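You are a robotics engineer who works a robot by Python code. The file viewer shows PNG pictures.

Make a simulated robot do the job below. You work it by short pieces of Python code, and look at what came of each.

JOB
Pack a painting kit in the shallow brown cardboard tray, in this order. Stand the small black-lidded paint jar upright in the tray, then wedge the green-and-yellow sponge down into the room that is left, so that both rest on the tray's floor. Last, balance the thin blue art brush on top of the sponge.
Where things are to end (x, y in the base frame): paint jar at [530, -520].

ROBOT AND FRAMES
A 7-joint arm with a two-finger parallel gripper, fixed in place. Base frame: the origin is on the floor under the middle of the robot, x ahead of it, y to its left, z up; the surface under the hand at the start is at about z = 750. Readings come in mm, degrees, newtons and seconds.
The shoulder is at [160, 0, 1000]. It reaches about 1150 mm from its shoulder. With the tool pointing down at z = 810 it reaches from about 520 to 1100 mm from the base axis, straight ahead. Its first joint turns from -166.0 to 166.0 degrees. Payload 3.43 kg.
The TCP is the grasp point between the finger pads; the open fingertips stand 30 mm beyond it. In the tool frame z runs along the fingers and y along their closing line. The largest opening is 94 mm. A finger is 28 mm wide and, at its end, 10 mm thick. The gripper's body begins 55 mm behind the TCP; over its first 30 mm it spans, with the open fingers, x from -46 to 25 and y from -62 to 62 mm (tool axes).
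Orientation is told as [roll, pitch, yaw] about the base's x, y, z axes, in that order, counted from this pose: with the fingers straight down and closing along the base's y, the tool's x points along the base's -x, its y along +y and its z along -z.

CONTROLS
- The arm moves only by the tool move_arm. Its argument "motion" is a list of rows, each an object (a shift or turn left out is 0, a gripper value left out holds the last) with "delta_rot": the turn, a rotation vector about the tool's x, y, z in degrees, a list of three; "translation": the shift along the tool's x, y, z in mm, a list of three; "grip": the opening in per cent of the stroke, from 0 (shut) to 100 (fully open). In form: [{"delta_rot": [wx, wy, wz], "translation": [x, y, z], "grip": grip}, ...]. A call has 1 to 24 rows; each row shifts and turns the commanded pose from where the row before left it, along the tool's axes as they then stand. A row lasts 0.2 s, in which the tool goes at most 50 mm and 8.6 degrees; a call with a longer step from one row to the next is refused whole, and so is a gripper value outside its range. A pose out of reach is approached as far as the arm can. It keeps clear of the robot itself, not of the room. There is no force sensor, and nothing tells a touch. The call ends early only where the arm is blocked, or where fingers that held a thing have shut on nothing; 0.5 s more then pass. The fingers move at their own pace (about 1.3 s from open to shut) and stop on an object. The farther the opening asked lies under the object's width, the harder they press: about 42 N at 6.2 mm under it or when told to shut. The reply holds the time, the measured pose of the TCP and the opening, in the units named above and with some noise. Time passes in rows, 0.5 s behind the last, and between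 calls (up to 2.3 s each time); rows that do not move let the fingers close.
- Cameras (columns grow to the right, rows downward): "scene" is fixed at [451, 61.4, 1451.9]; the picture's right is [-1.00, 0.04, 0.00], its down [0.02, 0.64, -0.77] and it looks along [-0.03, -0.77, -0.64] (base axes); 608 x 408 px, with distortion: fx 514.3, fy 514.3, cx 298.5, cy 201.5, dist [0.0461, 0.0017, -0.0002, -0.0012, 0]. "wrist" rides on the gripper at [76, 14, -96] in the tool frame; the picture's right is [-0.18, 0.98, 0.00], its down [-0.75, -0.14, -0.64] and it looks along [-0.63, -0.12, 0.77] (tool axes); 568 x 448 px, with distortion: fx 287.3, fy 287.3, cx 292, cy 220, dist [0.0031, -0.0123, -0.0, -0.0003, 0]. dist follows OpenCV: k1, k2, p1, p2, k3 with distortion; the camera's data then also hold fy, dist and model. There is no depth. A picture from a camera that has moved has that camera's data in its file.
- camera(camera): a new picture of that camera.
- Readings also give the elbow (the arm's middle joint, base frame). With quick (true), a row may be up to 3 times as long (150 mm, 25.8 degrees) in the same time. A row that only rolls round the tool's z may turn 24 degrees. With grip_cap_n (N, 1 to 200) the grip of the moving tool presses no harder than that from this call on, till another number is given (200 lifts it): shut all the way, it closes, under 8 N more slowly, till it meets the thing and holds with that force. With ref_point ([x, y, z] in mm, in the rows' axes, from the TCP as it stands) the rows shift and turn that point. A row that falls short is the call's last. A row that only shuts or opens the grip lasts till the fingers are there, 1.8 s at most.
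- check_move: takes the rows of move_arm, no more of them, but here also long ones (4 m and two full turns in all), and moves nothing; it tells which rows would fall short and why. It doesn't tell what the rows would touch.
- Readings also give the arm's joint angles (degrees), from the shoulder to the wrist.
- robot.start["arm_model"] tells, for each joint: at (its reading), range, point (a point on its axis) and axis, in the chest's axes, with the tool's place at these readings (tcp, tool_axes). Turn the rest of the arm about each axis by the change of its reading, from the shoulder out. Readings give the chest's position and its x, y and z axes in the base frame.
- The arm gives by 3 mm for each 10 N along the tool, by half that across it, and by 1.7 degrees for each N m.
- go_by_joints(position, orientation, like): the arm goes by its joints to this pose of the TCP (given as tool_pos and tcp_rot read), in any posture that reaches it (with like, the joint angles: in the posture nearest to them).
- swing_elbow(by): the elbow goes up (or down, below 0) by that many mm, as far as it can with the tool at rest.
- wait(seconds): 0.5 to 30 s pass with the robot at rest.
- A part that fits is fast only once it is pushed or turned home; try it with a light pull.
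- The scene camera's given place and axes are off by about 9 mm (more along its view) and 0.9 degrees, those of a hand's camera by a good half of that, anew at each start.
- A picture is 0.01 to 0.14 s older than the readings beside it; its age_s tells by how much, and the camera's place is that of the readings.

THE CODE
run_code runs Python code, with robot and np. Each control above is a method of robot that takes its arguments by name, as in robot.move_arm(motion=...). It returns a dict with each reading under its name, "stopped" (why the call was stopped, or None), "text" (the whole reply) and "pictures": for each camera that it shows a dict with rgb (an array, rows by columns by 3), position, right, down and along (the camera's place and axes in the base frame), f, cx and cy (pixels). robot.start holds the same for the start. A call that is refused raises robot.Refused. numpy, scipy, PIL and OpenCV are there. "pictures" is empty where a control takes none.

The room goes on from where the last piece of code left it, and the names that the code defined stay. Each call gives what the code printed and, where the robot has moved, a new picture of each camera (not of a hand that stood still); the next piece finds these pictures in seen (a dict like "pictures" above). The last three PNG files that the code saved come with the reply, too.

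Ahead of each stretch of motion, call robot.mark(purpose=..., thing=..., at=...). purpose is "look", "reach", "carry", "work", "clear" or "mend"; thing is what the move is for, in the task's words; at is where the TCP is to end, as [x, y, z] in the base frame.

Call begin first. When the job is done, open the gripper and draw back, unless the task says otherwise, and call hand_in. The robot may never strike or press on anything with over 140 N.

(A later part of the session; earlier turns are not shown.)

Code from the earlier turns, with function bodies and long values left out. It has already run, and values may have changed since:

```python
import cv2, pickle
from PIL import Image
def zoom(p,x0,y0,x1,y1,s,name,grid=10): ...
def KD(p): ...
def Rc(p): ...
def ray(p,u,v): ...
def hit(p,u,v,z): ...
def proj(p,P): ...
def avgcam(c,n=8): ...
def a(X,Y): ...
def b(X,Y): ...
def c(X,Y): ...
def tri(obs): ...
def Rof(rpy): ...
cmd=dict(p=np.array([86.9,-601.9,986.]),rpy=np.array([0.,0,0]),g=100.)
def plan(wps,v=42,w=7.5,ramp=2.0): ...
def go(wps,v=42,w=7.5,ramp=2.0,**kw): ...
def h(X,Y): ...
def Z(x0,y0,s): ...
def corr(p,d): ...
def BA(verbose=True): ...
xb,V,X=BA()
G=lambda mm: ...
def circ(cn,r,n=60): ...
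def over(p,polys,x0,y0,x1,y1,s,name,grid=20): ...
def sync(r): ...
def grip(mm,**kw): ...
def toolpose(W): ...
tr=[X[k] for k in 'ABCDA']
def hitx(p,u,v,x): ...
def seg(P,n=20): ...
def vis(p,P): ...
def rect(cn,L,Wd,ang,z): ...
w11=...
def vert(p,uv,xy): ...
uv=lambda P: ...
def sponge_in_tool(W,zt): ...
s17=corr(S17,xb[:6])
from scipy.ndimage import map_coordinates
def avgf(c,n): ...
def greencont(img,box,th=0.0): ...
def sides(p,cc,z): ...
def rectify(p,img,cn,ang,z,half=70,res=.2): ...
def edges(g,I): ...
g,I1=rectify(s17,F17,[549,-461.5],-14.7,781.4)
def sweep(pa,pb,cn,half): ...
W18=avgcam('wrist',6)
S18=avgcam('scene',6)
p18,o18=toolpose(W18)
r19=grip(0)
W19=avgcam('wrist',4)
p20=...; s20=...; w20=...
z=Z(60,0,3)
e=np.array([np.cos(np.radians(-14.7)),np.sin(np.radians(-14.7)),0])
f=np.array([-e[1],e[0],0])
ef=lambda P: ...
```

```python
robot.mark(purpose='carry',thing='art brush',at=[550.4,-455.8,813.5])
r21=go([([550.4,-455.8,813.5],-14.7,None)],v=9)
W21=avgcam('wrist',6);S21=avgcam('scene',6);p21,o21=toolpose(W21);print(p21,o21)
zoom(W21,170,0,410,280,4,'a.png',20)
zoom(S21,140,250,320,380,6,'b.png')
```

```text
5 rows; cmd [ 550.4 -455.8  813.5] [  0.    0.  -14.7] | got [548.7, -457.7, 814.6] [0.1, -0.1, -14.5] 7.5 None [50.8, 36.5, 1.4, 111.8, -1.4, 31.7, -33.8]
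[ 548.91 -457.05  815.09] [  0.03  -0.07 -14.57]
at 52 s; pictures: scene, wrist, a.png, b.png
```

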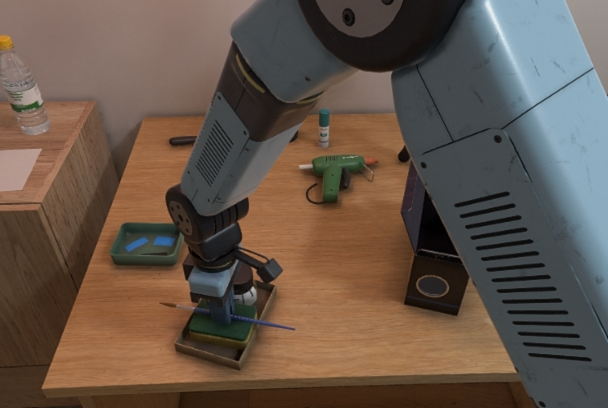

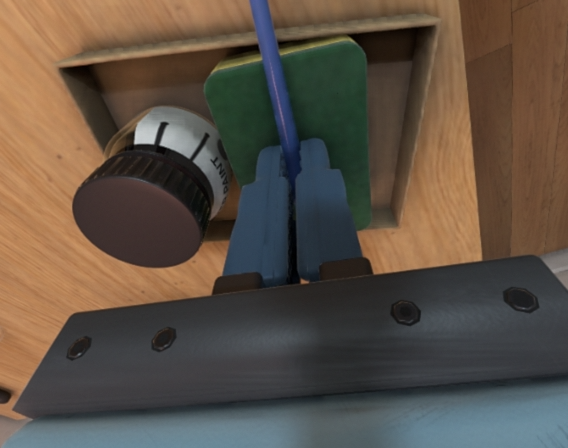

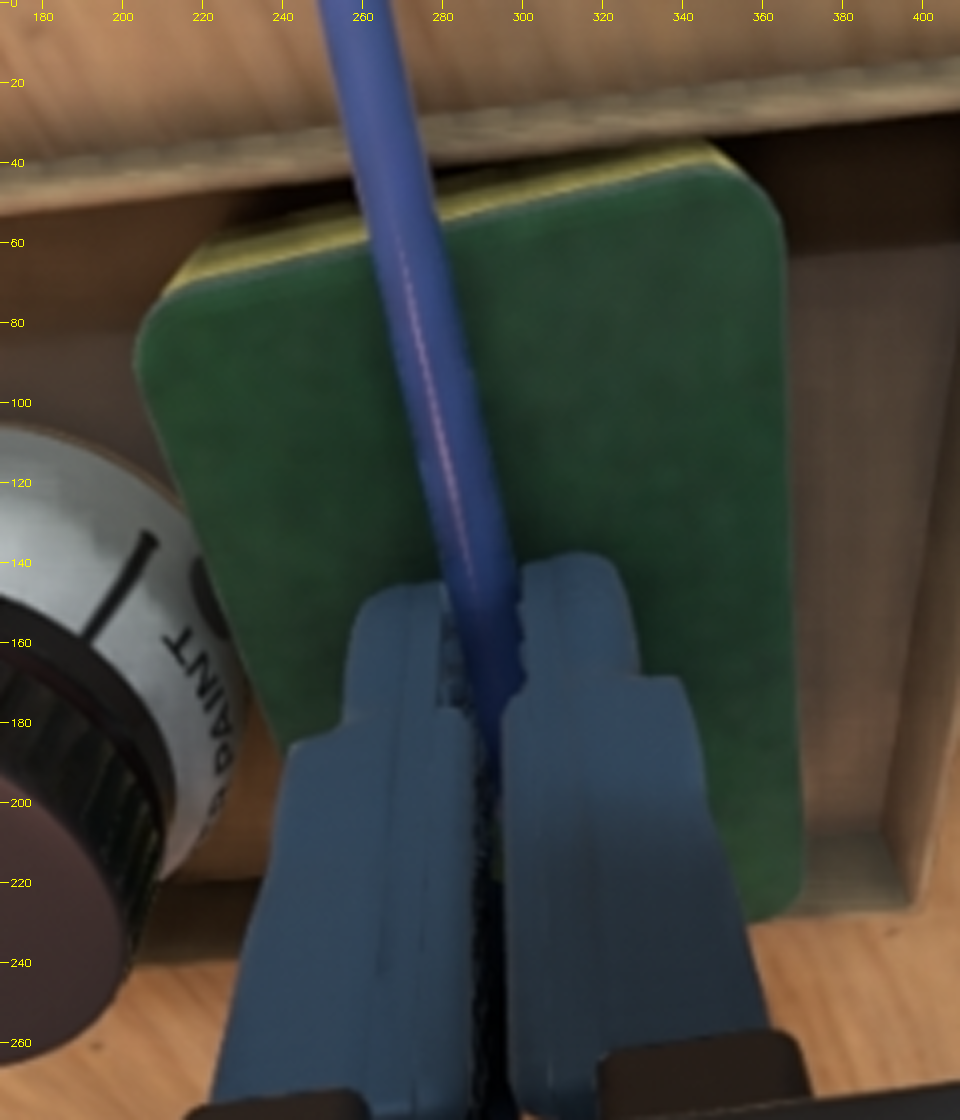

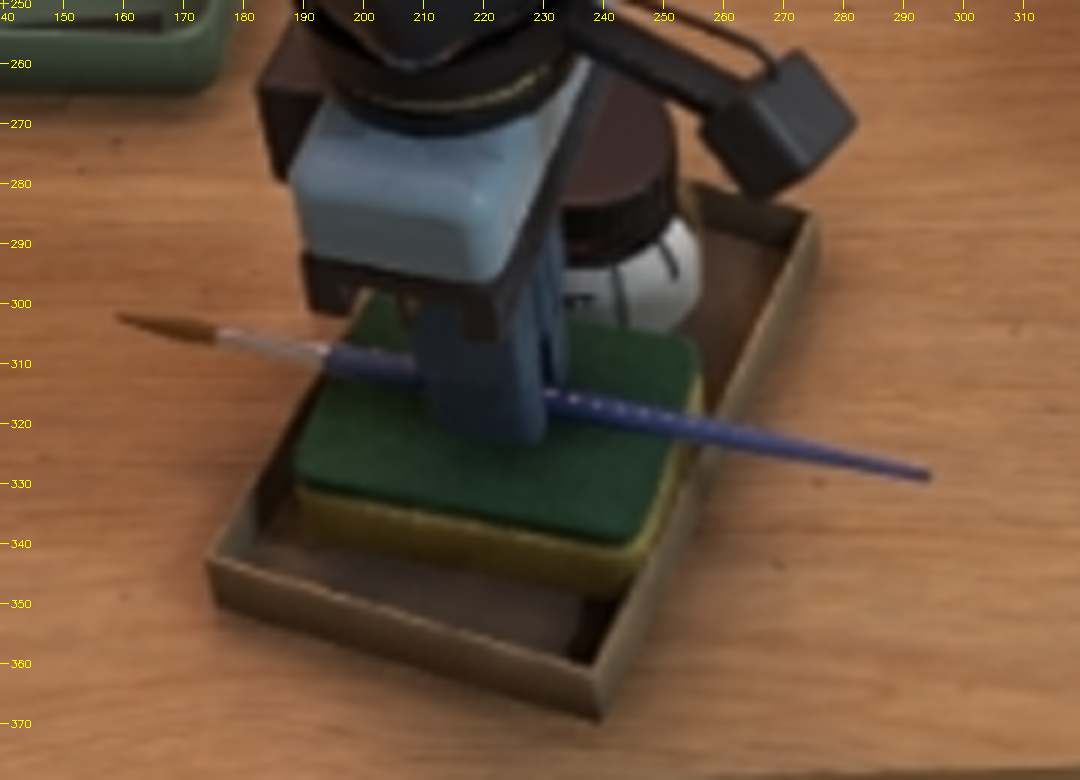

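```python
robot.mark(purpose='clear',thing='art brush',at=[550.4,-455.8,920])
r22=grip(24)
W22=avgcam('wrist',4);S22=avgcam('scene',6);W22b=avgcam('wrist',4)
Image.fromarray(cv2.resize(np.hstack([W22['rgb'][:290,170:410],W22b['rgb'][:290,170:410]]),None,fx=2.6,fy=2.6,interpolation=cv2.INTER_CUBIC)).save('a.png')
zoom(S22,140,250,320,380,6,'b.png')
```

```text
grip [549.1, -457.8, 814.5] [0.0, -0.1, -14.5] 23.9 None
at 53 s; pictures: scene, wrist, a.png, b.png
```

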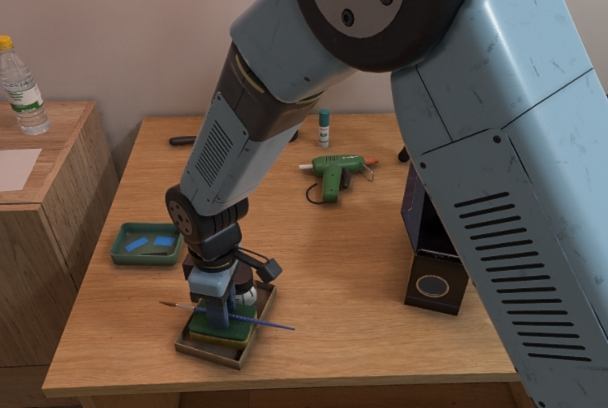

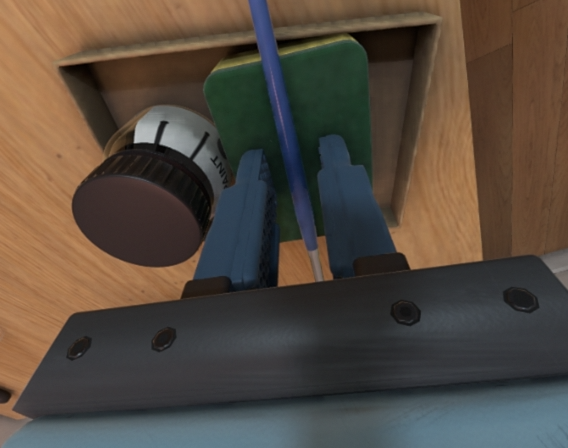

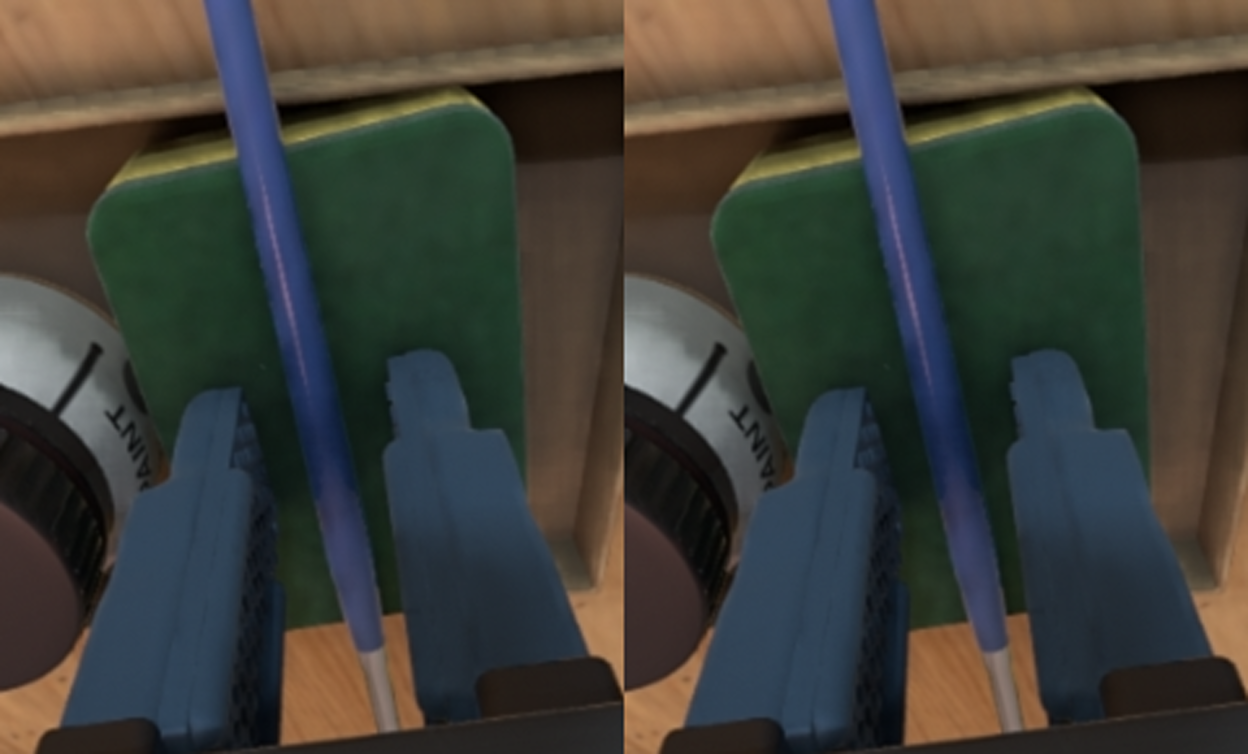

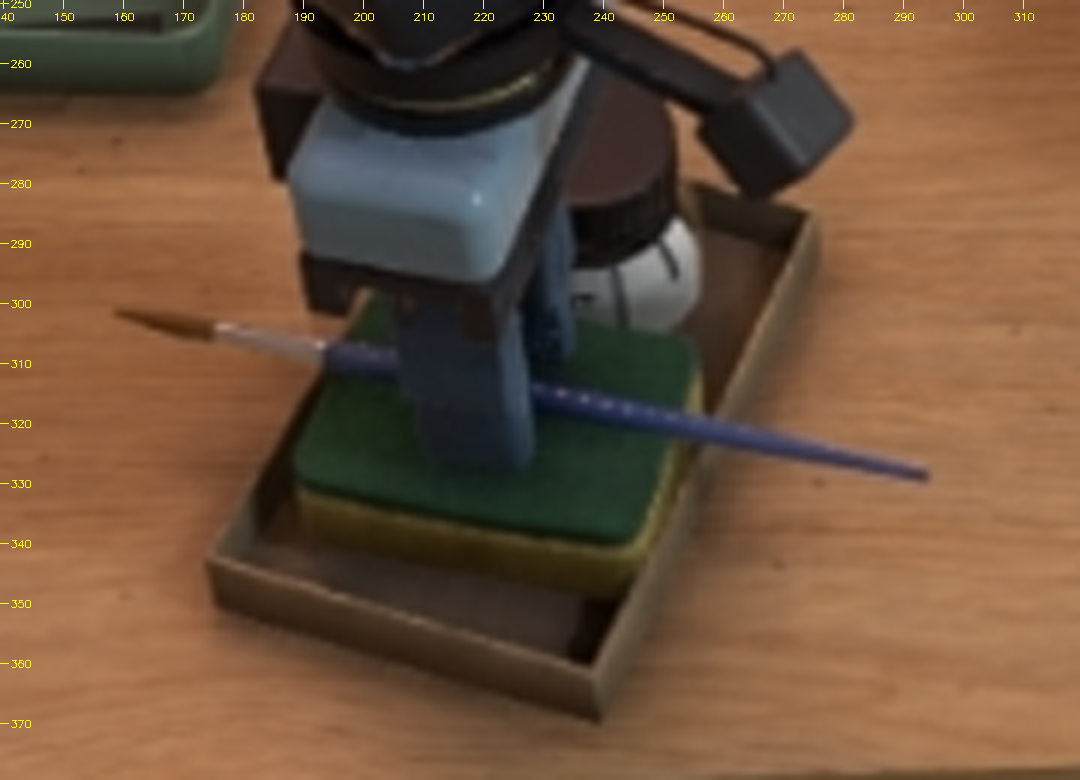

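```python
steps=[3,5,10,18,26,26,20,10];gs=[24,24,24,24,24,55,85,94]
r23=robot.move_arm(motion=[dict(translation=[0,0,-s_],grip=G(g_)) for s_,g_ in zip(steps,gs)])
cmd['p'][2]+=sum(steps);cmd['g']=100.;print(r23['text'])
W23=avgcam('wrist',4);S23=avgcam('scene',6)
robot.wait(seconds=3)
W24=avgcam('wrist',4);S24=avgcam('scene',8)
Image.fromarray(cv2.resize(np.hstack([W23['rgb'][:220,150:410],W24['rgb'][:220,150:410]]),None,fx=2.6,fy=2.6,interpolation=cv2.INTER_CUBIC)).save('a.png')
over(corr(S24,xb[:6]),[tr,circ([530,-520,813.6],25)],140,250,320,380,6,'b.png')
```

```text
time: 54.6
tool_pos: [548.1, -454.3, 930.5]
tcp_rot: [-0.1, -0.1, -14.5]
finger_gap: 93.9
joint angles: [52.0, 26.5, 3.1, 109.8, -2.0, 43.6, -33.2]
elbow: [324.3, -204.1, 1427.1]
joints allow a turn about the tool's z of: [260.0, -190.0]
chest position: [160.5, -0.6, 997.7]
chest axes: [[1.0, 0.0, -0.0005], [0.0, 1.0, 0.0], [0.0005, 0.0, 1.0]]
at 58 s; pictures: scene, wrist, a.png, b.png
```

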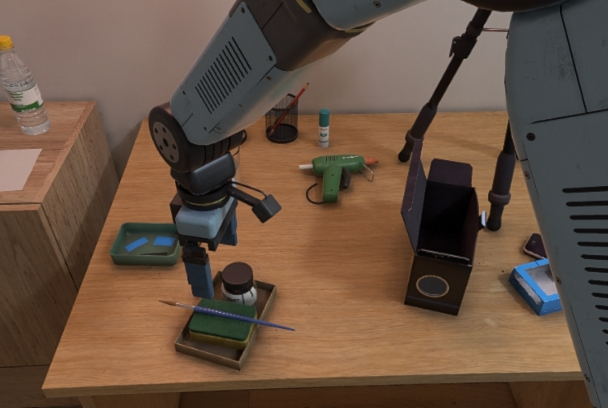

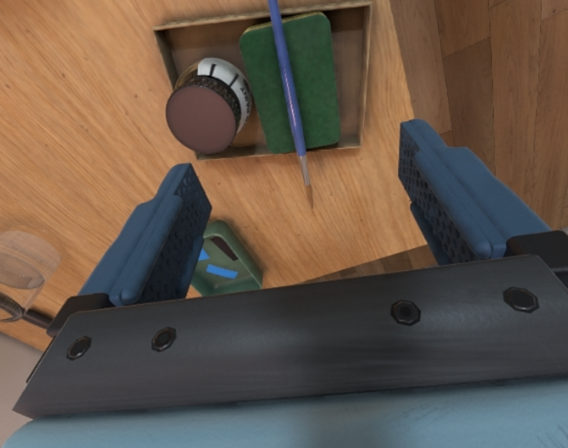

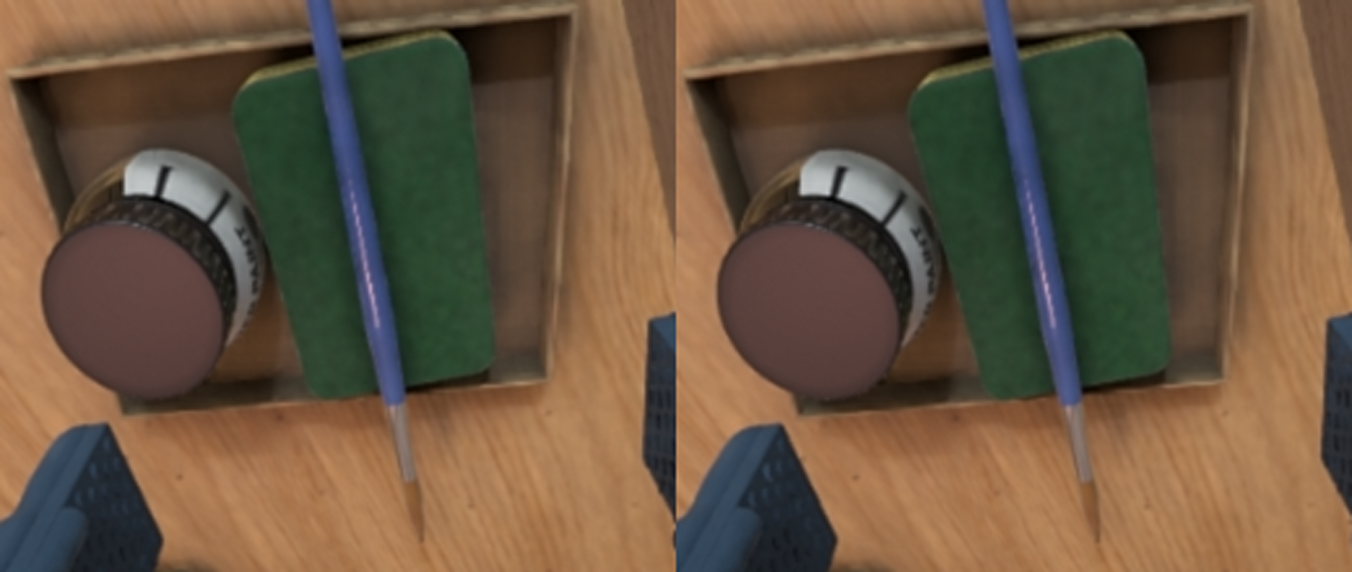

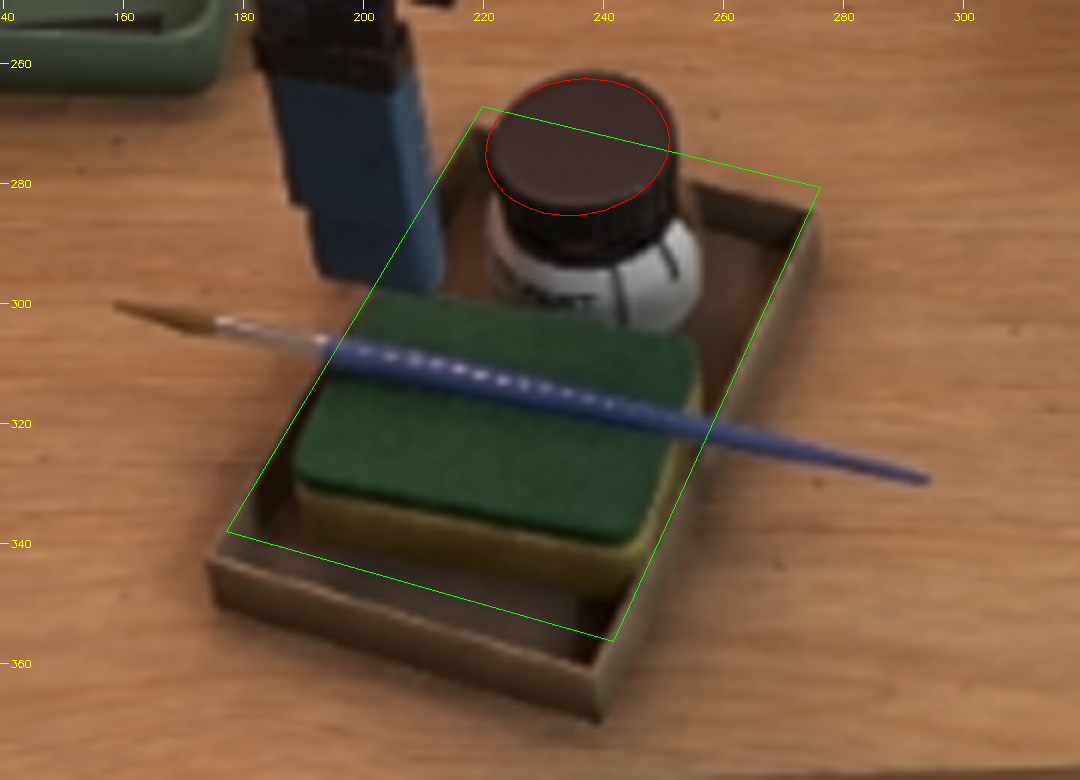

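```python
def prof(p,img,cn,ang,z,rng,wid=6):
    e=np.array([np.cos(np.radians(ang)),np.sin(np.radians(ang))]);f=np.array([-e[1],e[0]])
    g=np.arange(rng[0],rng[1],.1);A,B=np.meshgrid(g,np.arange(-wid,wid+.1,.5))
    q=proj(p,np.c_[np.array(cn)+A.reshape(-1,1)*e+B.reshape(-1,1)*f,np.full(A.size,z)])
    return g,np.dstack([map_coordinates(img[...,k].astype(float),[q[:,1],q[:,0]],order=3).reshape(A.shape) for k in range(3)]).mean(0)
def swidth(p,cn,ang,z,al):
    out=[]
    for a_ in al:
        c_=np.array(cn)+a_*np.array([np.cos(np.radians(ang)),np.sin(np.radians(ang))])
        g,I=prof(p,p['rgb'],c_,ang+90,z,(-40,40),3);d=np.gradient(I[:,0]);l=g[np.argmin(np.where(g<-26,d,0))];r_=g[np.argmax(np.where(g>26,d,0))];out.append(round(float(r_-l),2))
    return out
w21=corr(W21,xb[6:12]);w22=corr(W22b,xb[6:12]);w24=corr(W24,xb[6:12])
print('table',swidth(w11,[692,-455.5],-63.6,780,(-33,-25,0,30)))
for n,p in [('before',w20),('pressed',w21),('open',w22),('end',w24)]: print(n,swidth(p,[550.4,-454.5],-14.7,780,(-33,-27)),p['position'])
ims=[]
for p,cn in [(w11,[541.5,-483.5]),(w20,[545,-473]),(w22,[545,-473]),(w24,[545,-473])]:
    g,I=rectify(p,p['rgb'],cn,70,770,90,.25);ims.append(I[100:-100])
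Image.fromarray(np.clip((np.clip(np.vstack([np.hstack(ims[:2]),np.hstack(ims[2:])]),0,255)/255)**.7*290,0,255).astype(np.uint8)).save('a.png')
F24=avgf('scene',20)
g,I2=rectify(s17,F24,[549,-461.5],-14.7,781.4);edges(g,I2)
Image.fromarray(np.clip((np.clip(np.hstack([I1,I2]),0,255)/255)**.6*300,0,255).astype(np.uint8)).save('b.png')
```

```text
table [64.0, 64.1, 64.1, 64.2]
before [65.1, 65.3] [ 484.97 -428.61  927.46]
pressed [65.5, 65.7] [ 484.97 -427.93  904.67]
open [66.4, 66.8] [ 485.36 -428.13  904.57]
end [64.7, 64.9] [ 485.68 -424.65 1019.89]
len -15 [(-51.8, 33), (-48.4, -22), (48.0, 32), (57.0, 10)]
len 15 [(-55.4, -11), (-51.6, 37), (-48.8, -51), (44.4, 7), (47.2, -46), (51.0, 65)]
wid -30 [(-39.6, -17), (-28.2, -21), (36.2, -31), (40.0, 60)]
wid 0 [(-41.0, -14), (-36.0, -52), (-29.6, 18), (35.8, -34), (40.0, 60)]
wid 30 [(-31.2, -6), (36.2, -36), (39.8, 42)]
at 58 s; pictures: a.png, b.png
```

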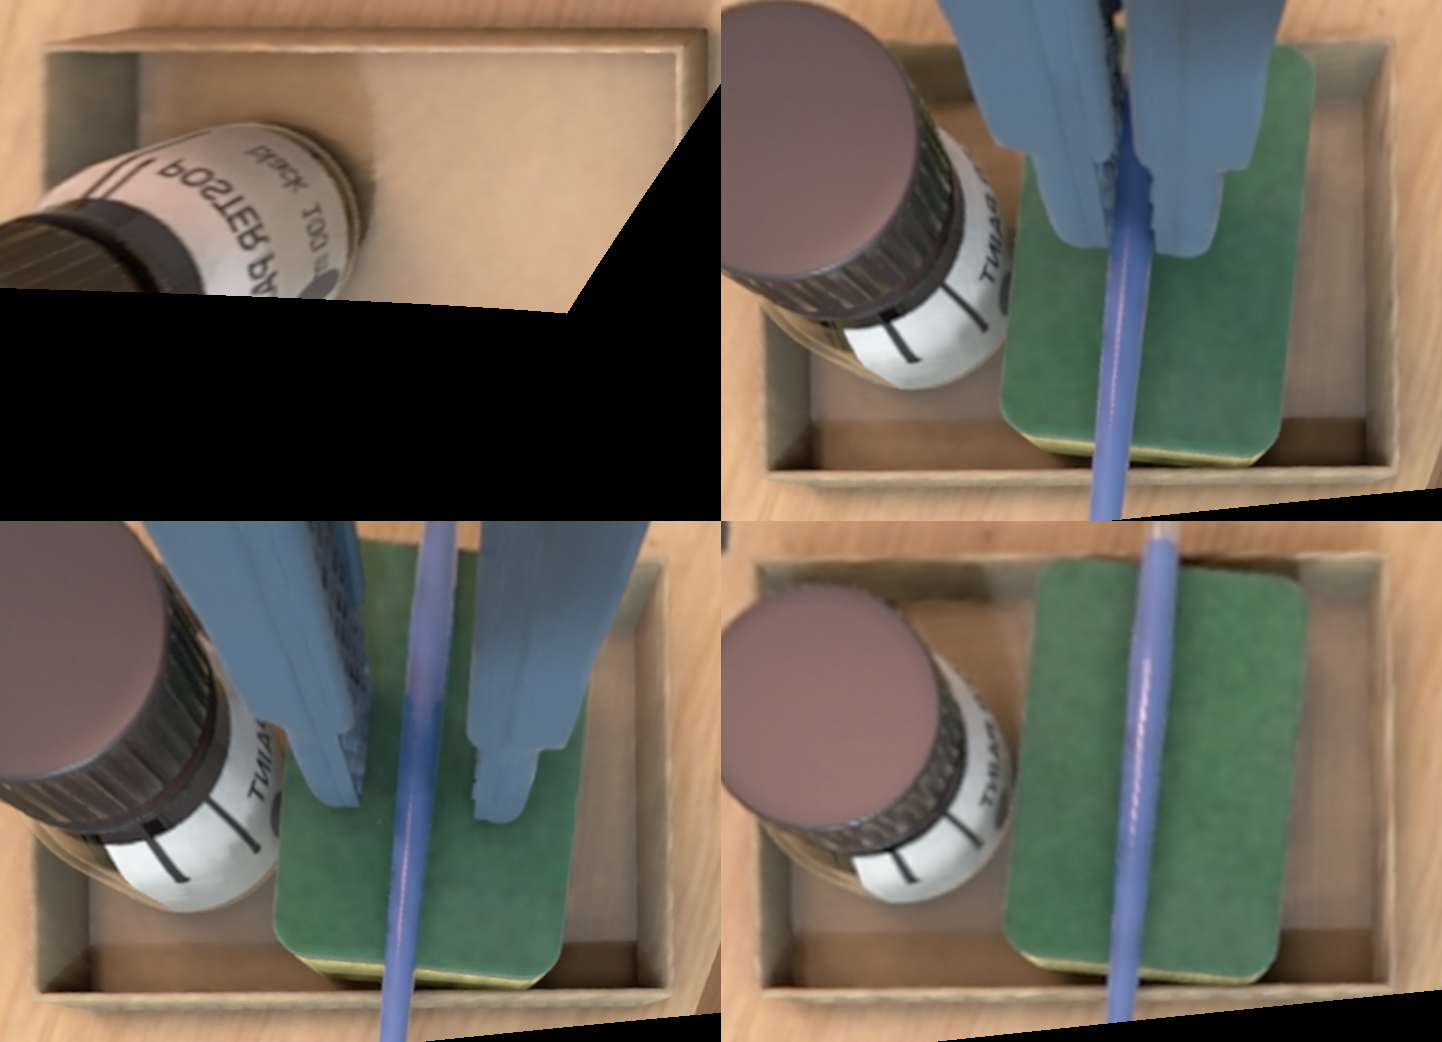

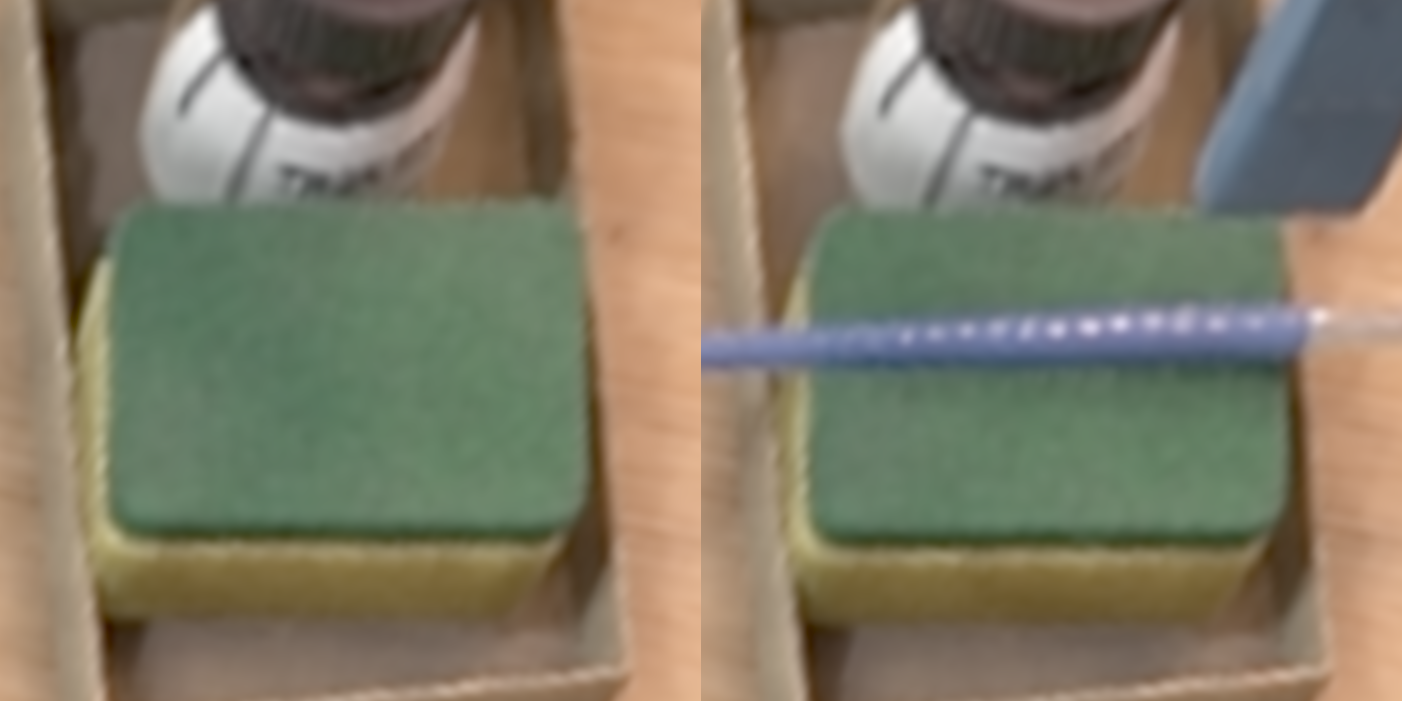

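Request:
hand_in()

```text
Handed in.
```

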